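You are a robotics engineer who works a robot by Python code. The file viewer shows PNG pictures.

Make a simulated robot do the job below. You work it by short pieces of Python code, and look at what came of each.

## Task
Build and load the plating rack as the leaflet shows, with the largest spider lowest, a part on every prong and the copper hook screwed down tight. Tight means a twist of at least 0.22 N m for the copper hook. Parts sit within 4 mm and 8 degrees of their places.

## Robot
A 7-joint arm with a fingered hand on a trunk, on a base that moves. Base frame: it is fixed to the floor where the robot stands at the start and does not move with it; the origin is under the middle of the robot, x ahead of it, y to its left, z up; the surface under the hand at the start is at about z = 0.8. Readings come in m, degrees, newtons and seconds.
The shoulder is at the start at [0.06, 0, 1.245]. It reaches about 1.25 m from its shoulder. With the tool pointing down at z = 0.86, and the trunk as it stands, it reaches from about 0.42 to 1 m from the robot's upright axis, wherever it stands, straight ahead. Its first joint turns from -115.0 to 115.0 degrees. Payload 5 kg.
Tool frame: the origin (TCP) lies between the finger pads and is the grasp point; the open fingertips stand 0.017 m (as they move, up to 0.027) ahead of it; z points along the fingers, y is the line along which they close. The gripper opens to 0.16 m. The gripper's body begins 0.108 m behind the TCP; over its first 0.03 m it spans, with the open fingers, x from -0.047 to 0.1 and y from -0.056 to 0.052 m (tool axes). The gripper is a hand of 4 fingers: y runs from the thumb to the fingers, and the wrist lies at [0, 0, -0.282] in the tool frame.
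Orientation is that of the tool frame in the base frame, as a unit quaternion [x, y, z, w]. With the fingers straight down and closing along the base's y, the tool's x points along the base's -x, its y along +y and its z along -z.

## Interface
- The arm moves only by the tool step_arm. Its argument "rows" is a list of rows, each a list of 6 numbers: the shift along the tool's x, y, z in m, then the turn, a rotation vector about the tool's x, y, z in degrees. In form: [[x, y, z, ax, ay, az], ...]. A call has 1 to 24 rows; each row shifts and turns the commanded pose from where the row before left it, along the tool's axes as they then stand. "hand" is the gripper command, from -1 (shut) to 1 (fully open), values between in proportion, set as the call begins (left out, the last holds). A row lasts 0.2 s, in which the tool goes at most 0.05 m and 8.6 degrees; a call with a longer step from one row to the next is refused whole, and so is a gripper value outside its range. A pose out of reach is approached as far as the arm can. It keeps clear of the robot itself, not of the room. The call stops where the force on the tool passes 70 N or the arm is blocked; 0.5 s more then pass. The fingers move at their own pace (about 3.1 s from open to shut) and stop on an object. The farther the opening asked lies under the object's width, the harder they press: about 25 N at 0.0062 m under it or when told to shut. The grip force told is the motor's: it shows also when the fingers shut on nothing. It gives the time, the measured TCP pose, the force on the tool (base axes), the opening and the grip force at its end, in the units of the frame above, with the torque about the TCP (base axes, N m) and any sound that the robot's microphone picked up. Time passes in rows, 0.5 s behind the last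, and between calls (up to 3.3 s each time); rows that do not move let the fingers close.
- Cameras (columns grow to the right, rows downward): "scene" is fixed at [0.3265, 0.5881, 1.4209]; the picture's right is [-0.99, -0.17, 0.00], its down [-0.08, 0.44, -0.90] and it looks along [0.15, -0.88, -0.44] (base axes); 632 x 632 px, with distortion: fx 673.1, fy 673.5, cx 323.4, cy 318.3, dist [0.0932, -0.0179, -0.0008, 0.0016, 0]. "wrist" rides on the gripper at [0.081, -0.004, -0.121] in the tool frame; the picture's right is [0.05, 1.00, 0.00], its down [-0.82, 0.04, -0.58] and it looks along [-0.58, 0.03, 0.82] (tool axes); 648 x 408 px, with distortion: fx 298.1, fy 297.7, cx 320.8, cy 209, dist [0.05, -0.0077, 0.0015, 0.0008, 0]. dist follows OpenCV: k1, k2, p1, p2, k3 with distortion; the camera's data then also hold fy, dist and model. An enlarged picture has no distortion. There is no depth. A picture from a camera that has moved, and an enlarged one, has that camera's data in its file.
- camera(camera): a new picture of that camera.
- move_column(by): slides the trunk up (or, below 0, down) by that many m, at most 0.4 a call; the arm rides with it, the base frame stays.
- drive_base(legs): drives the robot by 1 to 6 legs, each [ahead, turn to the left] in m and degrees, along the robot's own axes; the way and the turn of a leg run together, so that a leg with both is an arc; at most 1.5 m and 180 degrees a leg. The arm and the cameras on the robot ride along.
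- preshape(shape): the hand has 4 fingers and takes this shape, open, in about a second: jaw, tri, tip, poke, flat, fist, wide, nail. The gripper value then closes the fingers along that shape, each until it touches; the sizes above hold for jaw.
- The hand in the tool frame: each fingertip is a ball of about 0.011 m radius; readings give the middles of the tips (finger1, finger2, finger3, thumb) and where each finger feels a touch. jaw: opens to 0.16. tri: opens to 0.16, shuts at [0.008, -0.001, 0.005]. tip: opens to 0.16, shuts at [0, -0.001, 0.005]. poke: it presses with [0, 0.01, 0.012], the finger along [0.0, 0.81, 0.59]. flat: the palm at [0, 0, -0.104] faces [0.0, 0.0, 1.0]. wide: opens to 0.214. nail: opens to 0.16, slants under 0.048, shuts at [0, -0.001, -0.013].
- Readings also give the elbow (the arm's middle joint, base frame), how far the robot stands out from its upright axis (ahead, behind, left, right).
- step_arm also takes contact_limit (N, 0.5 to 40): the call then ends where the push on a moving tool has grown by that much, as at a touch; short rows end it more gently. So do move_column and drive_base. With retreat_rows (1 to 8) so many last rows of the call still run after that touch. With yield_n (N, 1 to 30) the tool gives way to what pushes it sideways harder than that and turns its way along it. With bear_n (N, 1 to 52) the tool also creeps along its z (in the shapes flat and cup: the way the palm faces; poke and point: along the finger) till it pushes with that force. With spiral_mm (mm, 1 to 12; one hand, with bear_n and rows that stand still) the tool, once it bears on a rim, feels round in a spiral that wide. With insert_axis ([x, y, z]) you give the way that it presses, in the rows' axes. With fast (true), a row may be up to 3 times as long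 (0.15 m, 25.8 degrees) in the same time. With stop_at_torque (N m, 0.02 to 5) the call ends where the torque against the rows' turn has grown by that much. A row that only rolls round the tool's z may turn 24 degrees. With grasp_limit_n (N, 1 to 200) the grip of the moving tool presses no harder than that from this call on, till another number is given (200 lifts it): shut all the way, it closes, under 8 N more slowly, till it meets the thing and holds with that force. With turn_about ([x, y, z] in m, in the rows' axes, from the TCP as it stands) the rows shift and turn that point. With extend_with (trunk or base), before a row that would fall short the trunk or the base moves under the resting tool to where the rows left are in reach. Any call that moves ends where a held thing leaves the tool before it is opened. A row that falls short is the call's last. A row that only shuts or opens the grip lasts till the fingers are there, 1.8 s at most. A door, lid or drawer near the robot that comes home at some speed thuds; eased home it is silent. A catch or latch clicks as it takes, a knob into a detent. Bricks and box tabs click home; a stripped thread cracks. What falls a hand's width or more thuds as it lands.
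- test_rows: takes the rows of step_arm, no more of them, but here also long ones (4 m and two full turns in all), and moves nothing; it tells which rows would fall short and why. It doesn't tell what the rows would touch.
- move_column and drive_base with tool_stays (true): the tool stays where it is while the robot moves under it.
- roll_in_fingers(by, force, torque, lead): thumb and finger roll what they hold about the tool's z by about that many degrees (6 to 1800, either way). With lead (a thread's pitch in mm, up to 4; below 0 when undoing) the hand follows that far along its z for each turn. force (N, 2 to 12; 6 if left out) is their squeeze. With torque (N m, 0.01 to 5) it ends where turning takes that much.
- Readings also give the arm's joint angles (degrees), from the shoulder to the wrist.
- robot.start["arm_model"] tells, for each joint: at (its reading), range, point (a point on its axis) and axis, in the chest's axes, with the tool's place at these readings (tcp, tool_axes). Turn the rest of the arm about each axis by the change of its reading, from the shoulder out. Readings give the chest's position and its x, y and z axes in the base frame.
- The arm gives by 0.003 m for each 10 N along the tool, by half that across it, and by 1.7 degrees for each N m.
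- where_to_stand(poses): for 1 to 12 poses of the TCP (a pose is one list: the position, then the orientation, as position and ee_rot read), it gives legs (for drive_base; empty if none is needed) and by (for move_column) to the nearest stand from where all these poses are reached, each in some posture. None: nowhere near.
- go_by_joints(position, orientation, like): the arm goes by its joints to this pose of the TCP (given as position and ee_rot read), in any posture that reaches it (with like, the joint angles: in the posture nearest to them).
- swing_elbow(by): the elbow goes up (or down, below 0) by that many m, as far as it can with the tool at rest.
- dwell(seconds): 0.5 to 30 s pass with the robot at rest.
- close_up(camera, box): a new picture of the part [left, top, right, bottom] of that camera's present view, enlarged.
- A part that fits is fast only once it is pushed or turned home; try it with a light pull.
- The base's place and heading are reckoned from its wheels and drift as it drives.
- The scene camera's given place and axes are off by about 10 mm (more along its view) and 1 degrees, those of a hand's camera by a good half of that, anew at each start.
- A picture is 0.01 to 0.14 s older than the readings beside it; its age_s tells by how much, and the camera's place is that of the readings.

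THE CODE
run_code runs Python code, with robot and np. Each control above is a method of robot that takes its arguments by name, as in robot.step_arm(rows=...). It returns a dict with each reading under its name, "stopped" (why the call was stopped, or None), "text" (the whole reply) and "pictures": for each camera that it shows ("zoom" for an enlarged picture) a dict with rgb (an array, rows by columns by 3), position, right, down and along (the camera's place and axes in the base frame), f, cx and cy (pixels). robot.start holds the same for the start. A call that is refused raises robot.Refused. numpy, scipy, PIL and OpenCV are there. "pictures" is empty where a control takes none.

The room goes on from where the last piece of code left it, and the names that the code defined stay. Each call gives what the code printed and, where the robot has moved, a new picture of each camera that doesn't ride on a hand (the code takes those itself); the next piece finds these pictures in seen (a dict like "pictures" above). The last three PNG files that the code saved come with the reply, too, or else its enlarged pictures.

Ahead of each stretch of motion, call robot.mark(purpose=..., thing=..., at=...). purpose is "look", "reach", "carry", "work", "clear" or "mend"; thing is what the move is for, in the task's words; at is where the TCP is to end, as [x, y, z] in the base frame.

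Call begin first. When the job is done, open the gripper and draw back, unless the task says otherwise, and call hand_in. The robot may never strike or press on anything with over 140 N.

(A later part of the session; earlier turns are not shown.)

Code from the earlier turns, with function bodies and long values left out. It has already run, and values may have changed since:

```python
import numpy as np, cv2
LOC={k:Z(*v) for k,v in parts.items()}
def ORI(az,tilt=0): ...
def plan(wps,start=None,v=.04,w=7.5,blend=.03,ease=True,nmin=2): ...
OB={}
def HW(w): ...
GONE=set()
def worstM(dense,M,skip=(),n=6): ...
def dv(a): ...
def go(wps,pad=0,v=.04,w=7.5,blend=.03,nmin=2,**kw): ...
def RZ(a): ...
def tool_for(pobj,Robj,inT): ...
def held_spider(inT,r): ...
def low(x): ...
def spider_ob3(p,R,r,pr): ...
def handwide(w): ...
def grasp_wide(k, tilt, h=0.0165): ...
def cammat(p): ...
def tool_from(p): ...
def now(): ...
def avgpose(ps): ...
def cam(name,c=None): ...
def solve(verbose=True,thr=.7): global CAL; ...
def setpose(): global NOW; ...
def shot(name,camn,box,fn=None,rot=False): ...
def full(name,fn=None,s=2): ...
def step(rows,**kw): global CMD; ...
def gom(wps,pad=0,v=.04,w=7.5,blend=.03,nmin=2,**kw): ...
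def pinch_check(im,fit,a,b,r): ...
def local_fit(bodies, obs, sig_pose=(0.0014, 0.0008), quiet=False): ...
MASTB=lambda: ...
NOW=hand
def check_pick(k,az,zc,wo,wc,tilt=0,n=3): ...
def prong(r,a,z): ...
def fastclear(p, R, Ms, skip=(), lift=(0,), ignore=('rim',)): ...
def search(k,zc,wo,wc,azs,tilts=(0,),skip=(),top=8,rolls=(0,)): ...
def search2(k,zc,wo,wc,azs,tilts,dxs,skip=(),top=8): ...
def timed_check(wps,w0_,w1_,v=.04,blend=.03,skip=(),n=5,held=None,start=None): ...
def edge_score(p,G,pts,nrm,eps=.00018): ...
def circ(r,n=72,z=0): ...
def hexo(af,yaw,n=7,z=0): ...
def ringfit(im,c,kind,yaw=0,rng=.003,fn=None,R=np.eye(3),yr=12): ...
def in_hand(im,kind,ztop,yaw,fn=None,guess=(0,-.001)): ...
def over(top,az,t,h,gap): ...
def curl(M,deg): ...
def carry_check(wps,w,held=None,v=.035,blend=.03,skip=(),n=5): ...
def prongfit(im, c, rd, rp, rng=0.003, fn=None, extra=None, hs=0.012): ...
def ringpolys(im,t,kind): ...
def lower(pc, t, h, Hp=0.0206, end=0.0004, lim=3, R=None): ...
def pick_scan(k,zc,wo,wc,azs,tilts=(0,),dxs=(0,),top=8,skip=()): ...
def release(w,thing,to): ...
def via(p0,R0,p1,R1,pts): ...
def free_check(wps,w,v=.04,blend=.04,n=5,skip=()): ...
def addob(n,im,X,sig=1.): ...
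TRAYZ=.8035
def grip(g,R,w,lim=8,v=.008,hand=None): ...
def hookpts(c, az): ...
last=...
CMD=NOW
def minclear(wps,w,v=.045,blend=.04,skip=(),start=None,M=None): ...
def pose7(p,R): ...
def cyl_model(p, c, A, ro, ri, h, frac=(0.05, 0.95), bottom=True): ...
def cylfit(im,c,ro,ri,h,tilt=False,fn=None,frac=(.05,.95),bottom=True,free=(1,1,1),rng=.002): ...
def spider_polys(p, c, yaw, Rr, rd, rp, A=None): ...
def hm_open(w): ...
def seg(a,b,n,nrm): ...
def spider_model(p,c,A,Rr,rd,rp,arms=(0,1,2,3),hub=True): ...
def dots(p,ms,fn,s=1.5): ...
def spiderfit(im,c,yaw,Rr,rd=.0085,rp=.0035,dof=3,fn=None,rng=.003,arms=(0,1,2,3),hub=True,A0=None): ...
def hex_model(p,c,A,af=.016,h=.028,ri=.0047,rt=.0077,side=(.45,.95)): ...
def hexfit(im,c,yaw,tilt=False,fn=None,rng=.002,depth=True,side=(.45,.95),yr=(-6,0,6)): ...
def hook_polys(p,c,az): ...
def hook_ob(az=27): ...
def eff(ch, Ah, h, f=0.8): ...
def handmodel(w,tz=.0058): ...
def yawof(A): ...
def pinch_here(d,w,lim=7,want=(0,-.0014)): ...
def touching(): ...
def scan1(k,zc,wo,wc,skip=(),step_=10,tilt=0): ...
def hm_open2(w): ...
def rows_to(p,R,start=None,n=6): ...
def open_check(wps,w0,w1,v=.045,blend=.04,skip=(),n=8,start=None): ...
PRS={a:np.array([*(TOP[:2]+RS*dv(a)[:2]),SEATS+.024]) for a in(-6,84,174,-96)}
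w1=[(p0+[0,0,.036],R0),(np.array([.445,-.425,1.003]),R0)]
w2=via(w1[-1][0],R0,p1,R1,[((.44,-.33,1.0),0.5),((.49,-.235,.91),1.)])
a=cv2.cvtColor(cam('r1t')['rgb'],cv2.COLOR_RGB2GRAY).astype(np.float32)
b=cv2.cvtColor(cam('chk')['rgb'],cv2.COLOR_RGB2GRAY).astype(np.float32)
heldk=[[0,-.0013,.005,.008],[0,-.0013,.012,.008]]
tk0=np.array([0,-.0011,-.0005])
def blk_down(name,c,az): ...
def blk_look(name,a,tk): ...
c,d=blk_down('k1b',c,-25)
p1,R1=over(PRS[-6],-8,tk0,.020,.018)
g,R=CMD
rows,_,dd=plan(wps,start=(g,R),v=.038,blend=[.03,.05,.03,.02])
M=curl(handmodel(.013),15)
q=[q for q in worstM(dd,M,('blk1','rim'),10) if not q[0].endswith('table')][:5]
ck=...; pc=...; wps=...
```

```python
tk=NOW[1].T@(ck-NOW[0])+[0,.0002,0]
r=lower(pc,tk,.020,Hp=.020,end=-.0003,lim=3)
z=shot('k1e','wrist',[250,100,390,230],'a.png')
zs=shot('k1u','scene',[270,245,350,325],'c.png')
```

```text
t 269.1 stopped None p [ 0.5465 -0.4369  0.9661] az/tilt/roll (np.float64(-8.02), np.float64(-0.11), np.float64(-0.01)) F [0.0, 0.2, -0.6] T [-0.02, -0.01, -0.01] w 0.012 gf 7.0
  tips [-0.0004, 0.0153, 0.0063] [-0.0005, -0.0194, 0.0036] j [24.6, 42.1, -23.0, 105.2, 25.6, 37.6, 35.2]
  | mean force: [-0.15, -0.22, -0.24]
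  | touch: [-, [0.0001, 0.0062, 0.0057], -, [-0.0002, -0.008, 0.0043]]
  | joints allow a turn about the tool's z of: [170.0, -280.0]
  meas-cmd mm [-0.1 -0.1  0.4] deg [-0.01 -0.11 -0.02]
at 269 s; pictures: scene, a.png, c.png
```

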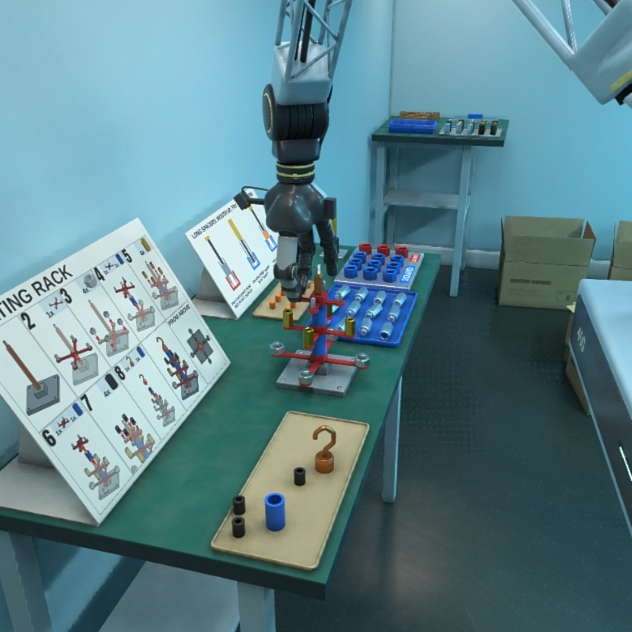

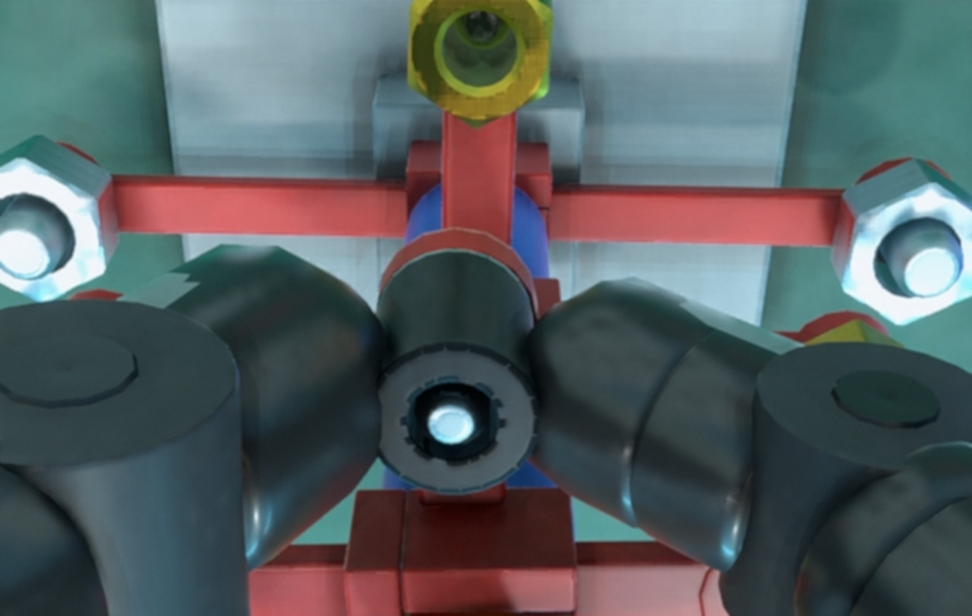

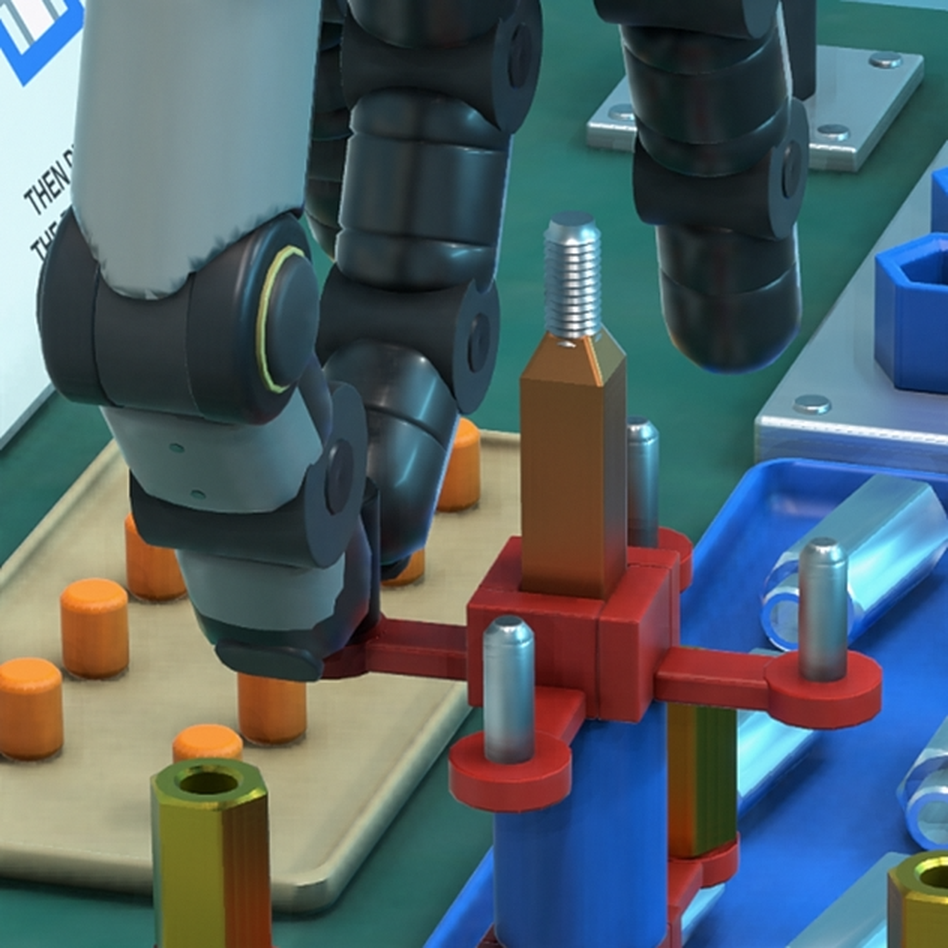

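```python
release(.025,'first black bush',NOW[0]+[0,0,.04])
OB['k-6']=[(PRS[-6][0],PRS[-6][1],.008,.946,.9665)]
def blk_goto(k,az,vias,thing,name,skip,blend,v=.045):
    p0,R0=CMD;R1=ORI(az);p1=np.array([*LOC[k][:2],.858])-R1@[0,-.0014,0]
    wps=via(p0,R0,p1,R1,[(p0+vias[0],0.)]+vias[1:]+[((p1[0],p1[1]-.012,.915),1.)])
    q=minclear(wps,.025,v=v,blend=blend,skip=skip);print(q[:5])
    R=R1;print(worstM(([p1-[0,0,z] for z in(0,.02,.0355)],[R1]*3),handmodel(.025),(k,'rim'),5))
    if q[0][1]<6: print('not going');return None
    robot.mark(purpose='reach',thing=thing,at=[float(p1[0]),float(p1[1]),.823])
    go(wps,v=v,blend=blend)
    shot(name,'wrist',[210,60,430,230])
    c,A=cylfit(name,[*LOC[k][:2],TRAYZ+.020],.0079,0,.02,fn='a.png',rng=.003);print(NOW[1].T@(c-NOW[0]));return c
c=blk_goto('blk2',55,[[0,0,.04],((.575,-.39,1.01),.3),((.55,-.29,1.0),.75)],'second black bush','k2a',('k-6','Sr'),[.022,.04,.05,.035])
```

```text
t 270.8 stopped None p [ 0.5464 -0.4368  0.9662] az/tilt/roll (np.float64(-8.02), np.float64(-0.11), np.float64(-0.01)) F [0.0, -0.3, -0.3] T [-0.01, 0.0, 0.0] w 0.0241 gf 0.1
  tips [0.0001, 0.0228, 0.007] [0.0004, -0.0251, 0.0041] j [24.6, 42.1, -23.0, 105.2, 25.6, 37.6, 35.3]
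  | mean force: [0.13, 0.03, -0.01]
  | joints allow a turn about the tool's z of: [170.0, -280.0]
  meas-cmd mm [-0.2  0.   0.5] deg [-0.01 -0.11 -0.02]
[('th-blk2', 21.7), ('f2-mast', 22.4), ('f2-blk2', 22.5), ('f2-sp2', 22.9), ('th-hook', 23.7)]
[('th-table', 3.0), ('f2-table', 4.0), ('th-hook', 23.1), ('f1-table', 24.0), ('f3-table', 24.0)]
t 274.1 stopped None p [ 0.4847 -0.1452  0.8582] az/tilt/roll (np.float64(55.28), np.float64(-0.05), np.float64(0.15)) F [0.8, -0.1, 0.1] T [-0.01, -0.01, 0.03] w 0.0241 gf 0.2
  tips [0.0001, 0.0228, 0.007] [0.0004, -0.0251, 0.0041] j [17.0, 41.0, -2.1, 133.3, 13.9, 5.7, 2.5]
  | joints allow a turn about the tool's z of: [230.0, -260.0]
  meas-cmd mm [-1.6  0.   0.2] deg [-0.05 -0.15  0.28]
cyl [ 0.4825 -0.1432  0.8245] x [ 2.92  0.8  -0.75] axis [0. 0.] score 5.16
[ 0.0007 -0.0039  0.0338]
at 274 s; pictures: scene, a.png
```

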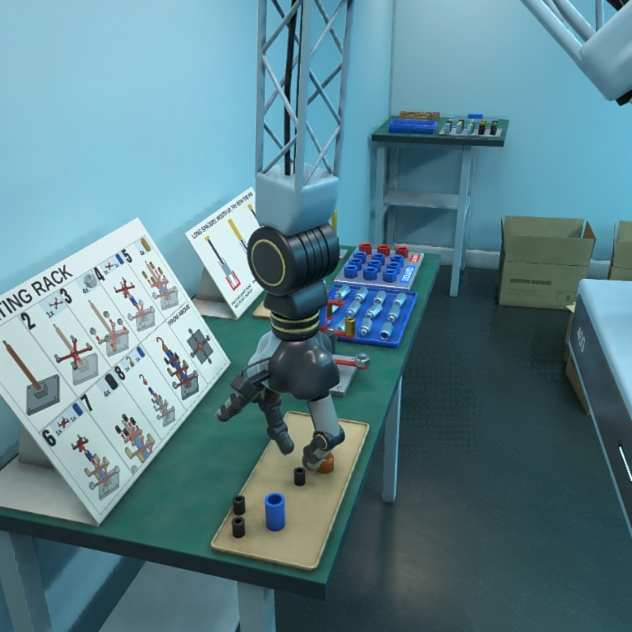

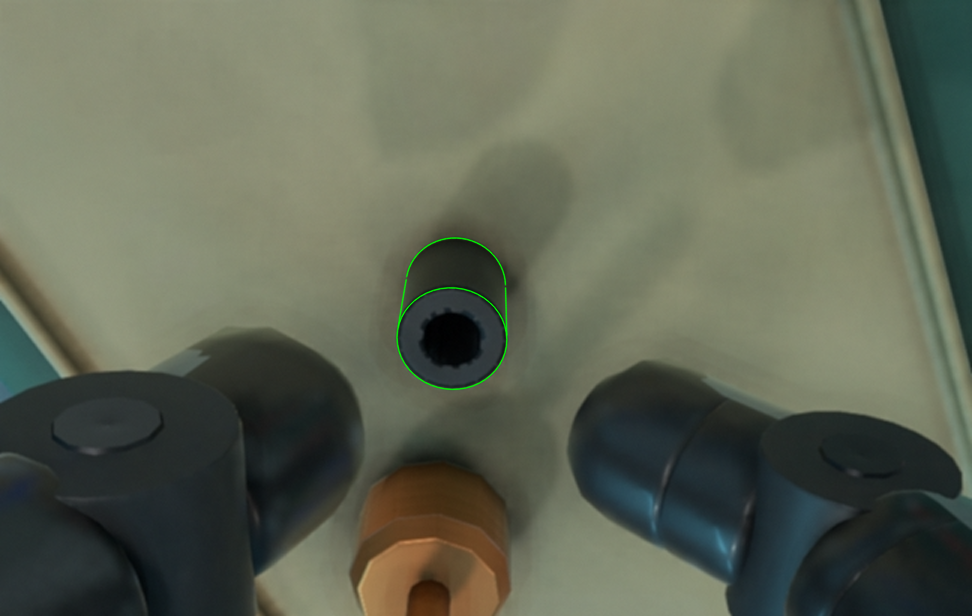

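```python
c,d=blk_down('k2b',c,55)
for az in(50,55,60,65):
    R=ORI(az);g=PRS[-96]+[0,0,-.0045]-R@[0,-.001,.005]
    sv=OB['Sr'];OB['Sr']=[o for o in sv if np.hypot(o[0]-PRS[-96][0],o[1]-PRS[-96][1])>.001]
    print(az,[worstM(([g,g+[0,0,.02],g+[0,0,.04]],[R]*3),M,(),2) for M in(curl(handmodel(.013),15),handmodel(.025))]);OB['Sr']=sv
p1,R1=over(PRS[-96],56,tk0,.020,.018);g,R=CMD
wps=via(g,R,p1,R1,[(g+[0,0,.085],0.),((.495,-.28,1.05),.5),((p1[0],p1[1]-.004,1.05),1.)])
rows,_,dd=plan(wps,start=(g,R),v=.038,blend=[.03,.06,.022]);M=curl(handmodel(.013),15);M['held']=np.array(heldk)
q=[q for q in worstM(dd,M,('blk2','rim'),10) if not q[0].endswith('table')][:5];print(len(rows),q)
if q[0][1]>7 and np.hypot(d[0],d[1]+.0014)<.003 and not touching():
    robot.mark(purpose='carry',thing='second black bush',at=[float(v) for v in p1-[0,0,.038]])
    r=pinch_here(d,.004)
    if last['grip_width']>.009 and last['gripper_force']>3:
        r=go(wps,v=.038,blend=[.03,.06,.022])
        GONE.add('blk2');OB.pop('blk2',None)
        ck,pc=blk_look('k2c',-96,np.array([0,-.0011,d[2]-.0003]))
```

```text
t 275.4 stopped None p [ 0.4851 -0.1445  0.8233] az/tilt/roll (np.float64(54.62), np.float64(-0.2), np.float64(0.11)) F [0.0, -0.3, -0.4] T [-0.01, -0.03, -0.03] w 0.0241 gf 0.1
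  tips [0.0001, 0.0228, 0.007] [0.0004, -0.0251, 0.0041] j [18.1, 45.5, -0.7, 132.2, 14.2, 2.2, 2.6]
  | joints allow a turn about the tool's z of: [230.0, -270.0]
  meas-cmd mm [ 0.3 -1.1  0.4] deg [ 0.08 -0.32 -0.15]
cyl [ 0.4835 -0.1431  0.8227] x [-0.81 -1.45  1.22] axis [0. 0.] score 5.93
[-0.0001 -0.0021  0.0011]
50 [[('th-Sr', 4.8), ('th-mast', 9.0)], [('th-Sr', 5.1), ('th-mast', 9.4)]]
55 [[('th-Sr', 6.4), ('th-mast', 10.7)], [('th-Sr', 7.2), ('th-mast', 11.5)]]
60 [[('th-Sr', 7.9), ('f2-Sr', 10.5)], [('th-Sr', 9.2), ('th-mast', 13.5)]]
65 [[('th-Sr', 8.1), ('f2-Sr', 10.3)], [('th-Sr', 11.2), ('f2-Sr', 15.0)]]
15 [('th-mast', 12.1), ('held-Sr', 17.5), ('held-mast', 19.8), ('f2-hook', 21.6), ('f2-mast', 22.3)]
t 277.3 stopped None p [ 0.484  -0.1446  0.8225] az/tilt/roll (np.float64(54.62), np.float64(-0.2), np.float64(0.11)) F [1.5, -0.2, 1.2] T [0.02, 0.04, -0.01] w 0.0109 gf 7.0
  tips [0.0006, 0.015, 0.0057] [0.0003, -0.0167, 0.0041] j [18.2, 45.6, -0.6, 132.3, 14.1, 2.1, 2.5]
  | touch: [-, [-0.0008, 0.0071, 0.0063], -, [0.0009, -0.0086, 0.0058]]
  | joints allow a turn about the tool's z of: [230.0, -270.0]
  meas-cmd mm [-0.2 -1.5 -0.4] deg [ 0.08 -0.32 -0.15]
t 280.8 stopped None p [ 0.5067 -0.4703  1.0038] az/tilt/roll (np.float64(56.31), np.float64(-0.15), np.float64(0.21)) F [-0.7, 0.8, -0.7] T [-0.02, 0.02, 0.01] w 0.0108 gf 7.3
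  tips [0.0006, 0.015, 0.0057] [0.0003, -0.0167, 0.0041] j [39.3, 36.6, -9.4, 105.7, 9.2, 38.2, -20.4]
  | touch: [-, [-0.0006, 0.0065, 0.0062], -, [0.0015, -0.0077, 0.0038]]
  | joints allow a turn about the tool's z of: [230.0, -210.0]
  meas-cmd mm [-1.4  0.4  0.1] deg [ 0.01 -0.26  0.31]
cyl [ 0.5056 -0.4701  1.0027] x [ 0.02 -0.21 -0.49] axis [0. 0.] score 5.12
  in tool [ 0.0002 -0.0011  0.0009]
prong [ 0.5064 -0.4684  0.9462] shift mm [-0.75  1.73] score 5.14
[-0.0009 -0.0017  0.0365]
at 281 s; pictures: scene, c.png, a.png, b.png
```

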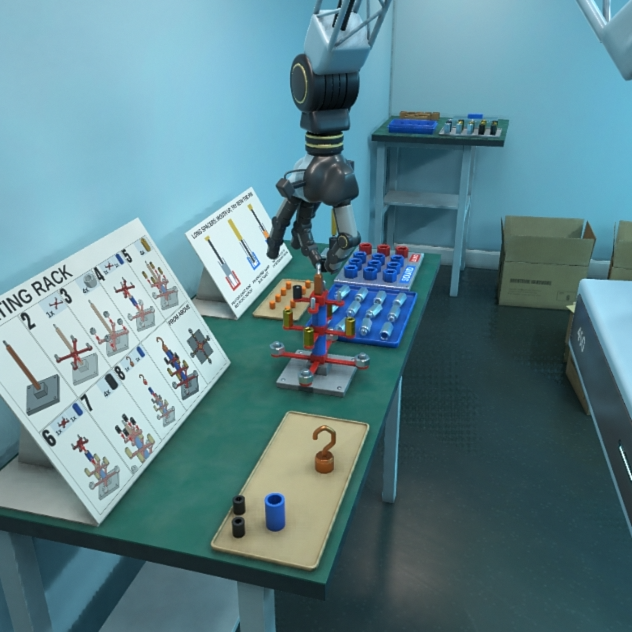

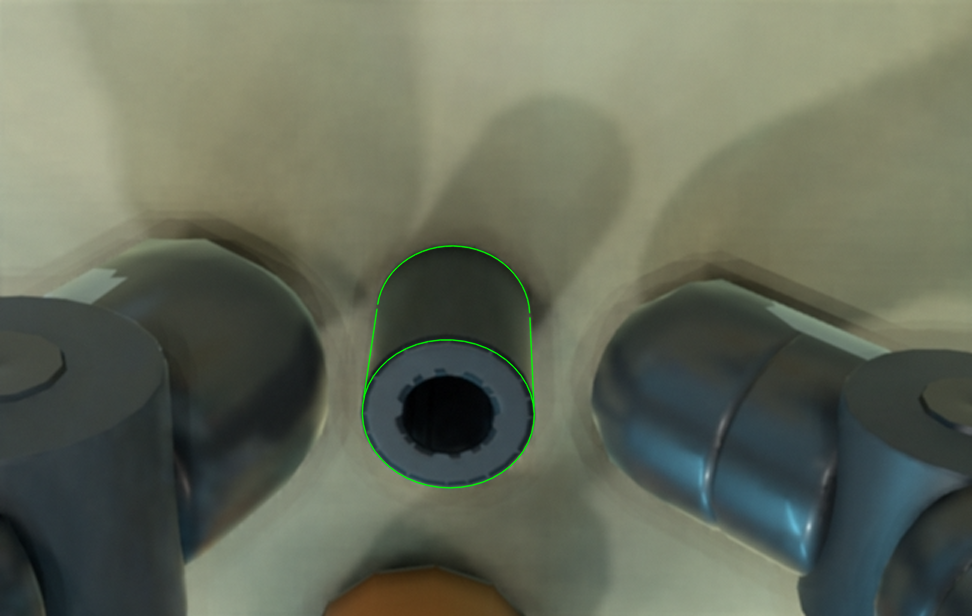

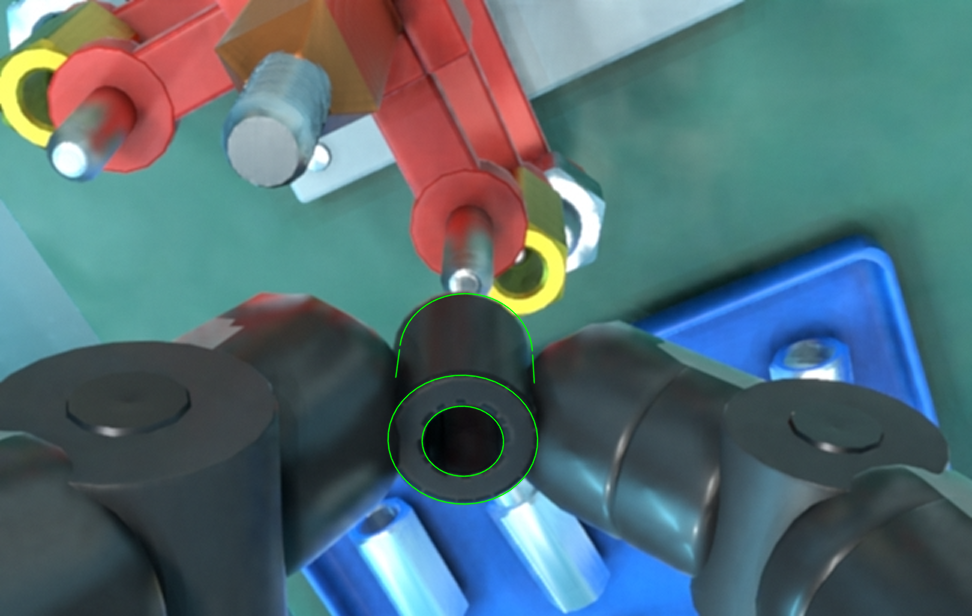

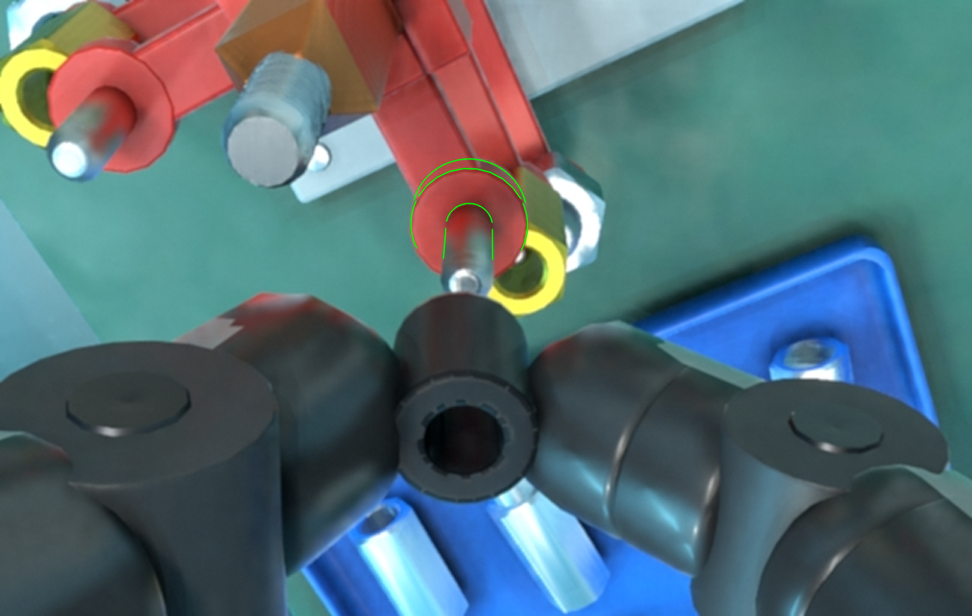

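```python
tk=NOW[1].T@(ck-NOW[0])+[0,-.0004,0]
r=lower(pc-.0003*dv(56),tk,.020,Hp=.020,end=-.0005,lim=3,R=RZ(3.5)@NOW[1])
z=shot('k2e','wrist',[250,100,390,230],'a.png')
zs=shot('k2u','scene',[280,240,360,320],'c.png')
```

```text
t 283.6 stopped None p [ 0.5065 -0.4701  0.9686] az/tilt/roll (np.float64(59.59), np.float64(0.01), np.float64(0.26)) F [-0.6, 0.2, -0.8] T [-0.03, -0.01, 0.01] w 0.0108 gf 7.5
  tips [0.0006, 0.015, 0.0057] [0.0003, -0.0167, 0.0041] j [40.3, 39.6, -7.9, 105.9, 9.0, 34.9, -23.4]
  | mean force: [-0.31, -0.48, -0.01]
  | touch: [-, [-0.0006, 0.0067, 0.0055], -, [0.0004, -0.0082, 0.0035]]
  | joints allow a turn about the tool's z of: [240.0, -210.0]
  meas-cmd mm [-2.5 -0.7  1.9] deg [-0.16 -0.22  0.09]
at 284 s; pictures: scene, a.png, c.png
```

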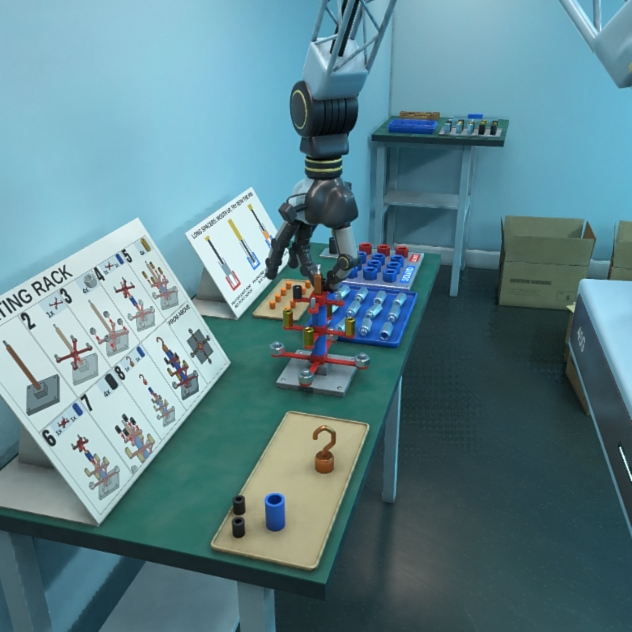

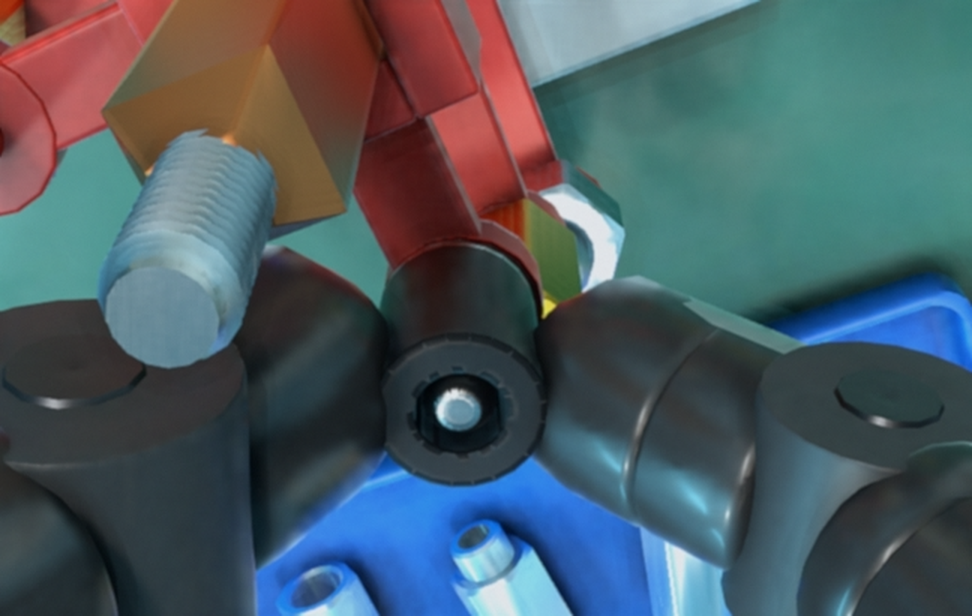

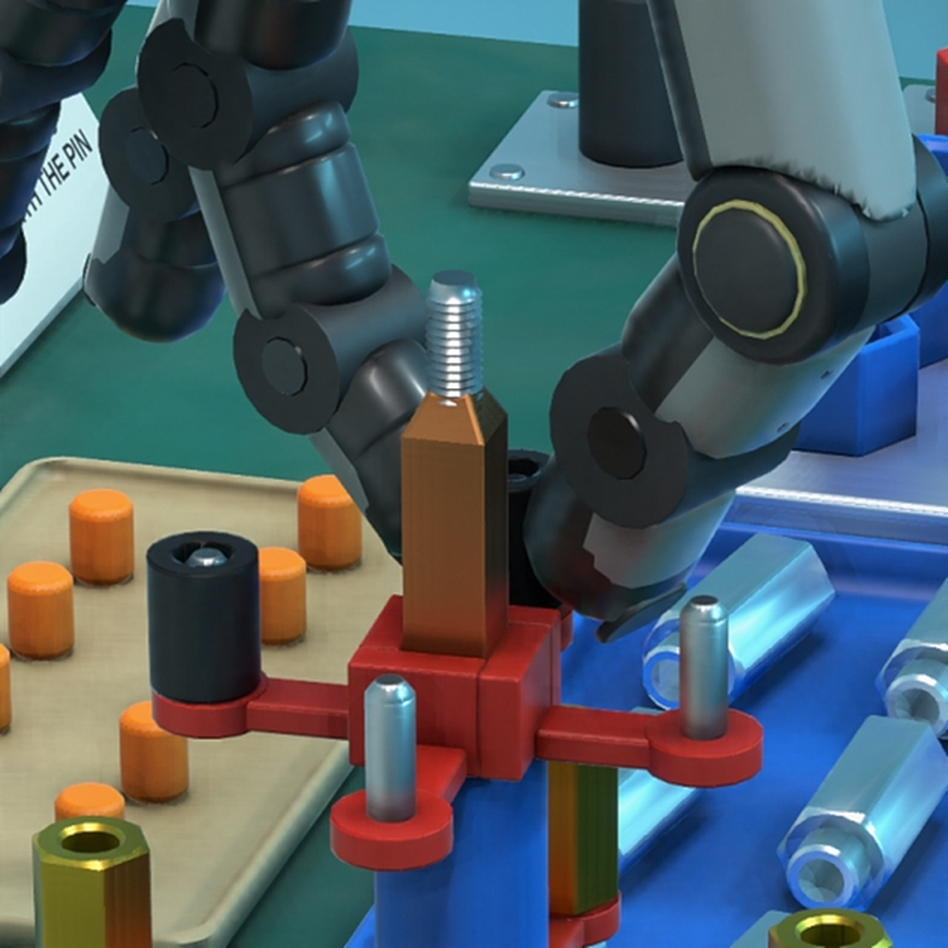

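```python
release(.024,'second black bush',NOW[0]+[0,0,.08])
OB['k-96']=[(PRS[-96][0],PRS[-96][1],.008,.946,.9665)]
c=blk_goto('blk4',69,[[0,0,.082],((.513,-.37,1.048),.3),((.535,-.14,.96),.9)],'third black bush','k4a',('k-96','Sr'),[.025,.06,.06,.035],v=.048)
im=full('wrist','w.png')
```

```text
t 285.3 stopped None p [ 0.5066 -0.4702  0.9684] az/tilt/roll (np.float64(59.59), np.float64(0.01), np.float64(0.26)) F [-0.3, -0.1, 0.2] T [0.0, -0.03, 0.0] w 0.0225 gf 0.1
  tips [0.0001, 0.0211, 0.0072] [-0.0002, -0.0243, 0.0033] j [40.3, 39.6, -7.9, 105.9, 9.0, 34.9, -23.4]
  | mean force: [0.12, -0.26, 0.14]
  | joints allow a turn about the tool's z of: [240.0, -210.0]
  meas-cmd mm [-2.4 -0.8  1.7] deg [-0.16 -0.22  0.09]
[('th-mast', 11.8), ('th-blue3', 13.5), ('th-sp2', 15.6), ('th-blk4', 21.7), ('f2-blk4', 22.5)]
[('th-table', 3.0), ('f2-table', 4.0), ('th-blue3', 10.7), ('f2-blk3', 12.6), ('f1-table', 24.0)]
t 288.6 stopped None p [ 0.5411 -0.0396  0.8595] az/tilt/roll (np.float64(69.06), np.float64(0.32), np.float64(0.06)) F [-0.7, -0.8, 0.9] T [0.01, 0.03, 0.01] w 0.0225 gf 0.0
  tips [0.0001, 0.0211, 0.0072] [-0.0002, -0.0243, 0.0033] j [1.9, 41.7, -3.0, 129.0, 10.7, 9.4, 6.3]
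  | joints allow a turn about the tool's z of: [220.0, -260.0]
  meas-cmd mm [-0.4 -1.4  1.5] deg [-0.32  0.06  0.06]
cyl [ 0.5383 -0.0367  0.8236] x [ 2.12 -0.24 -0.21] axis [0. 0.] score 4.9
[ 0.0024 -0.0026  0.0362]
at 289 s; pictures: scene, a.png, w.png
```

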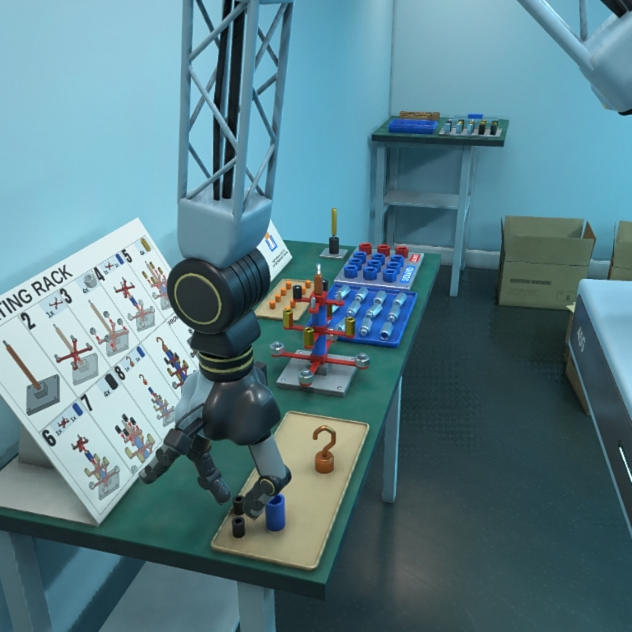

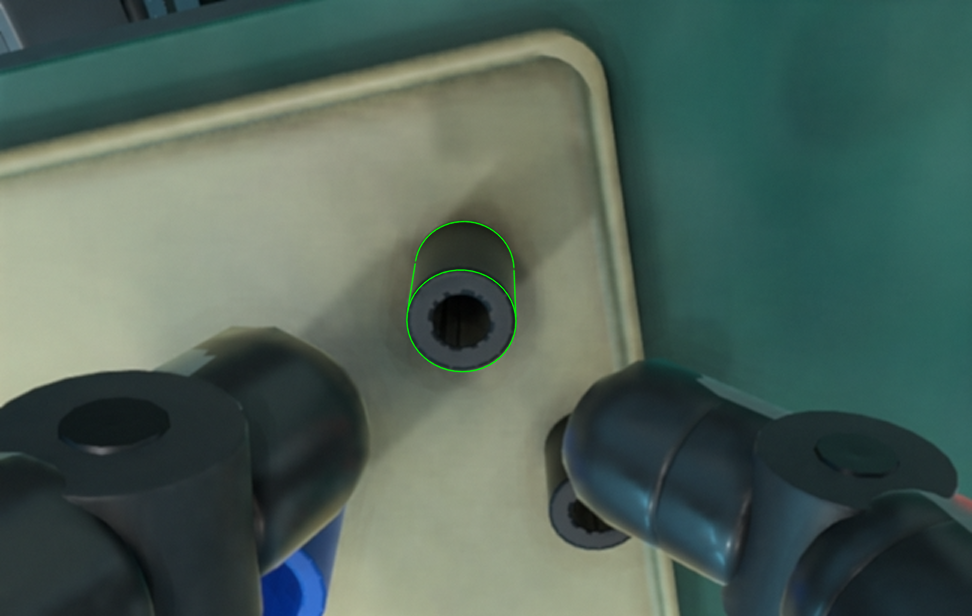

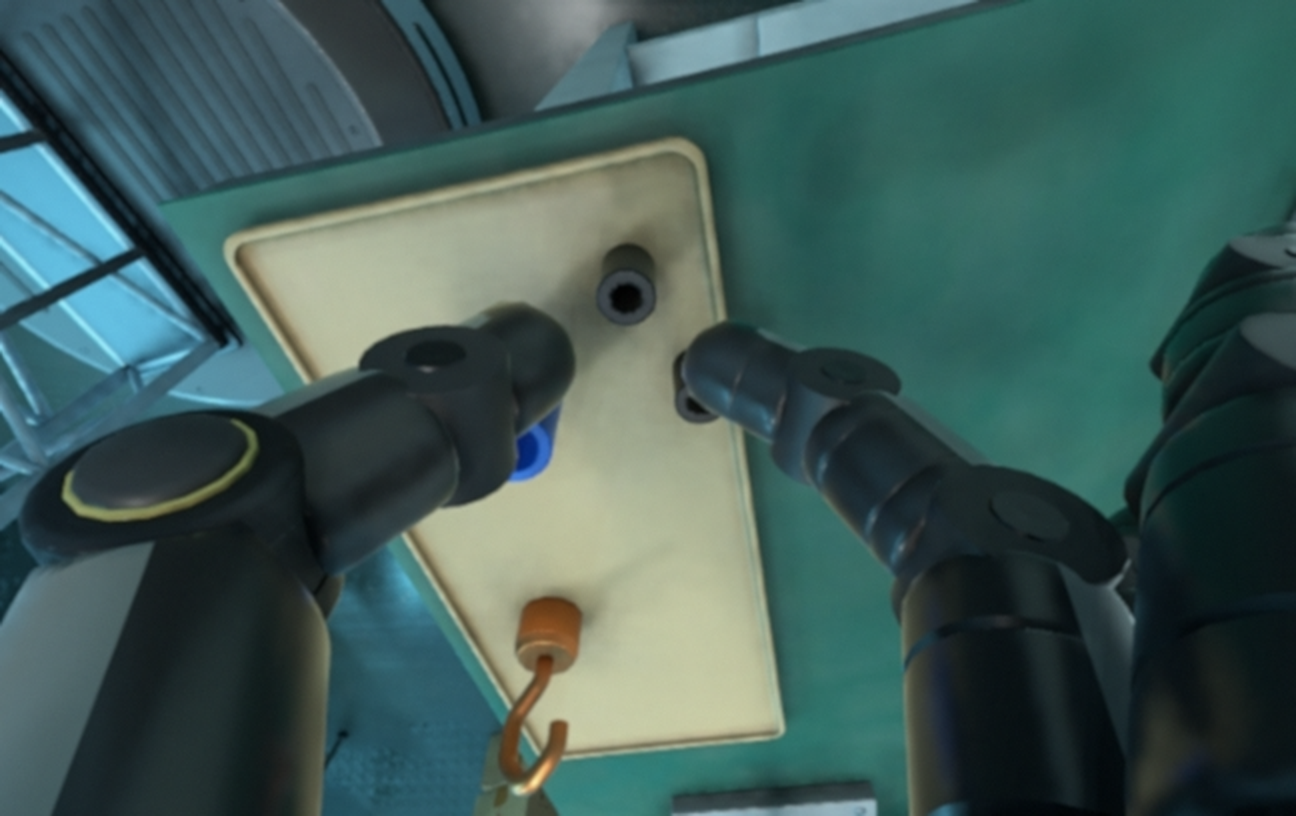

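```python
def blk_down(name,c,az,z=.8232):
    R=ORI(az);g=np.array([c[0],c[1],z])-R@[0,-.0016,0]
    r=gom([(g+[0,0,.02],R),(g,R)],v=.014,blend=.008)
    shot(name,'wrist',[250,100,390,230])
    c,A=cylfit(name,c,.0079,0,.02,fn='c.png');d=NOW[1].T@(c-NOW[0]);print(d);return c,d
c,d=blk_down('k4b',c,69,.8247)
tk1=np.array([0,-.0011,.0012])
p1,R1=over(PRS[84],86,tk1,.020,.018);g,R=CMD
wps=via(g,R,p1,R1,[(g+[0,0,.075],0.),((.523,-.25,1.008),.7)])
rows,_,dd=plan(wps,start=(g,R),v=.04,blend=[.03,.06]);M=curl(handmodel(.013),15);M['held']=np.array(heldk)
q=[q for q in worstM(dd,M,('blk4','rim'),10) if not q[0].endswith('table')][:5];print(len(rows),q)
if q[0][1]>7 and np.hypot(d[0],d[1]+.0014)<.003 and np.linalg.norm(last['contact_force'])<4:
    robot.mark(purpose='carry',thing='third black bush',at=[float(v) for v in p1-[0,0,.038]])
    r=pinch_here(d,.004)
    if last['grip_width']>.009 and last['gripper_force']>3:
        r=go(wps,v=.04,blend=[.03,.06])
        GONE.add('blk4');OB.pop('blk4',None)
        ck,pc=blk_look('k4c',84,np.array([0,-.0011,d[2]-.0003]))
```

```text
t 290.1 stopped None p [ 0.5414 -0.0382  0.8249] az/tilt/roll (np.float64(69.06), np.float64(-0.32), np.float64(-0.06)) F [-0.3, -0.4, 3.3] T [0.0, -0.04, 0.02] w 0.0226 gf 0.0
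  tips [0.0002, 0.0208, 0.0065] [-0.0002, -0.0243, 0.0033] j [3.4, 46.1, -1.3, 127.8, 10.9, 6.2, 5.8]
  | touch: [-, [0.0061, 0.0215, 0.0173], -, -]
  | joints allow a turn about the tool's z of: [230.0, -260.0]
  meas-cmd mm [ 0.  -2.6  2. ] deg [ 0.06 -0.01  0.15]
cyl [ 0.5384 -0.0375  0.8242] x [-0.38  0.88 -0.16] axis [0. 0.] score 5.78
[-0.0003 -0.0021  0.0016]
13 [('th-blue3', 13.1), ('f2-blk3', 15.0), ('held-Sr', 19.2), ('held-mast', 20.1), ('th-mast', 20.3)]
t 292.0 stopped None p [ 0.541  -0.0365  0.824 ] az/tilt/roll (np.float64(69.06), np.float64(-0.22), np.float64(-0.12)) F [-0.5, 0.5, 0.9] T [0.0, -0.04, -0.02] w 0.0124 gf 6.9
  tips [-0.0003, 0.0153, 0.0065] [-0.0003, -0.0184, 0.0038] j [3.4, 46.2, -1.3, 127.8, 10.9, 6.2, 5.8]
  | touch: [-, [0.0021, 0.0089, 0.006], -, [-0.0013, -0.0079, 0.0041]]
  | joints allow a turn about the tool's z of: [230.0, -260.0]
  meas-cmd mm [ 0.4 -0.9  1.1] deg [-0.01  0.08  0.15]
t 295.0 stopped None p [ 0.5146 -0.4008  1.0073] az/tilt/roll (np.float64(86.03), np.float64(-0.25), np.float64(0.07)) F [0.1, -0.2, -0.2] T [0.0, 0.0, -0.04] w 0.0124 gf 6.7
  tips [-0.0003, 0.0153, 0.0065] [-0.0003, -0.0184, 0.0038] j [41.8, 32.8, 0.4, 112.2, -0.1, 35.1, -37.5]
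  | touch: [-, [0.0009, 0.0085, 0.0063], -, [-0.0018, -0.0086, 0.0041]]
  | joints allow a turn about the tool's z of: [260.0, -190.0]
  meas-cmd mm [-1.1 -1.4  1.9] deg [ 0.24 -0.09  0.03]
cyl [ 0.5134 -0.4021  1.0064] x [-0.05  0.79  1.17] axis [0. 0.] score 5.13
  in tool [-0.0007 -0.001   0.0009]
prong [ 0.5111 -0.3984  0.9462] shift mm [-3.52  0.9 ] score 4.98
[ 0.0022 -0.0037  0.0402]
at 295 s; pictures: scene, c.png, a.png, b.png
```

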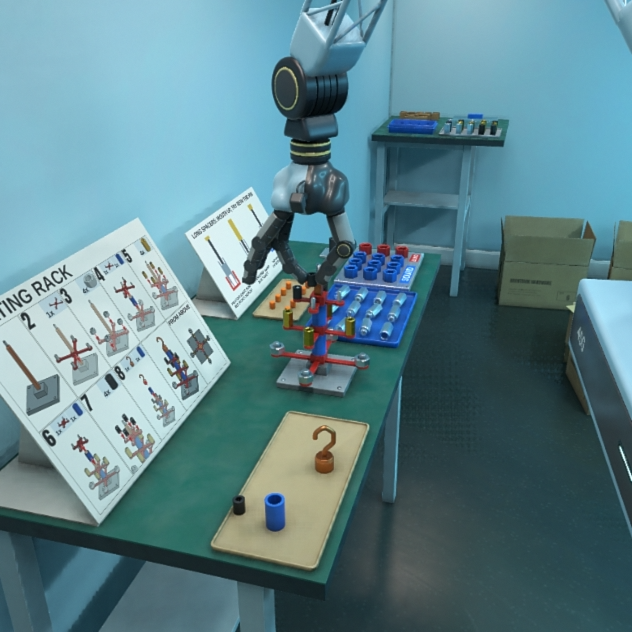

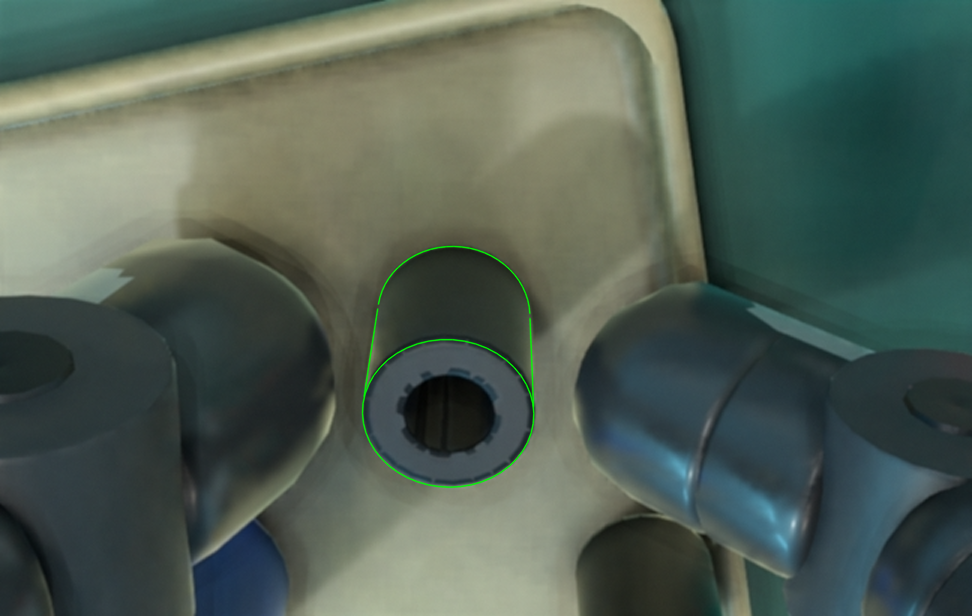

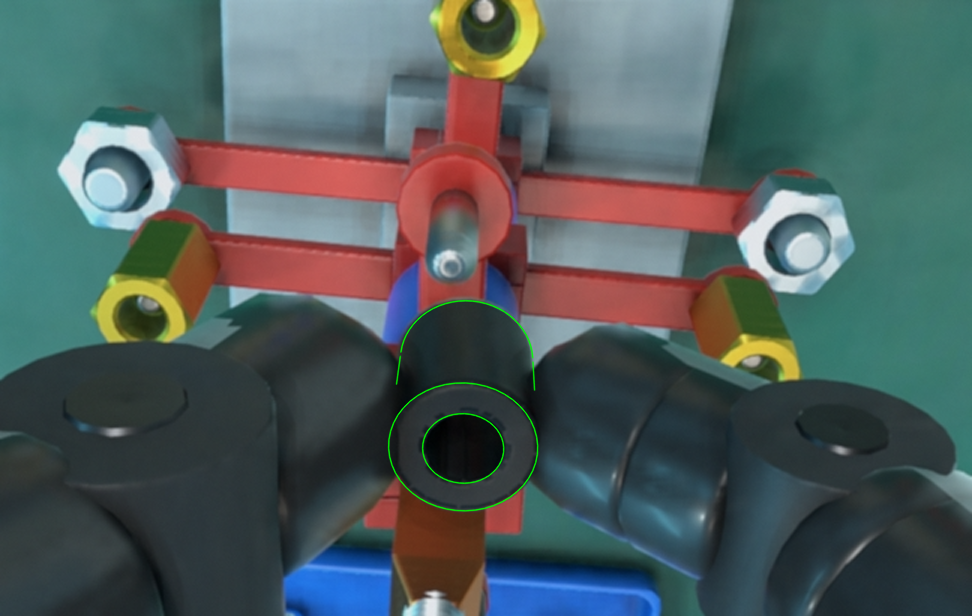

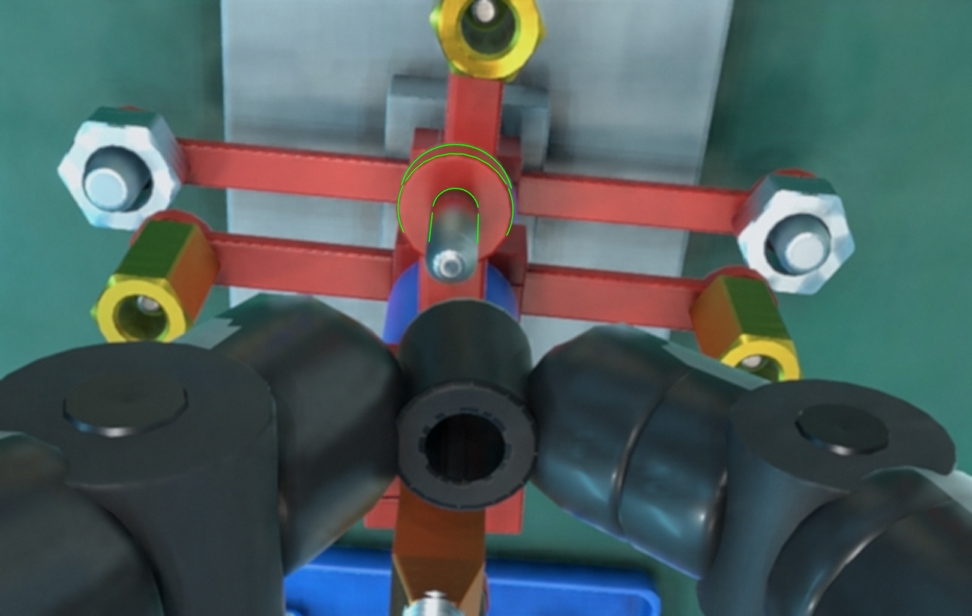

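```python
tk=NOW[1].T@(ck-NOW[0])
r=lower(pc+.0003*dv(86)+[0,0,.0007],tk,.020,Hp=.020,end=-.0005,lim=3)
z=shot('k4e','wrist',[250,100,390,230],'a.png')
zs=shot('k4u','scene',[275,250,355,330],'c.png')
scan1('blk3',TRAYZ+.016,.023,.013,step_=5)
```

```text
t 297.6 stopped None p [ 0.5123 -0.3951  0.9659] az/tilt/roll (np.float64(86.11), np.float64(0.08), np.float64(0.08)) F [0.2, -2.0, 0.5] T [0.0, -0.02, 0.01] w 0.0123 gf 7.4
  tips [-0.0004, 0.0151, 0.0055] [-0.0003, -0.0184, 0.0038] j [41.3, 36.1, 0.2, 113.4, -0.2, 30.4, -37.0]
  | mean force: [-0.02, -1.79, 0.15]
  | touch: [-, [0.0011, 0.0068, 0.0062], -, [-0.0012, -0.0077, 0.0044]]
  | joints allow a turn about the tool's z of: [260.0, -190.0]
  meas-cmd mm [-1.2  0.4  0.5] deg [-0.08 -0.08  0.11]
blk3 () -75:5 -70:8 -65:4 -45:4 -40:9 -15:9 -10:12 -5:12 0:12 5:12 10:12 15:12 20:12 25:12 30:12 35:9 40:5 105:4 110:7 115:11 120:12 125:12 130:12 135:12 140:12 145:12 150:12 155:12 160:12 165:12 170:12 175:12 180:12 185:12 190:12 195:12 200:12 205:12 210:12 215:10 220:7
at 298 s; pictures: scene, a.png, c.png
```

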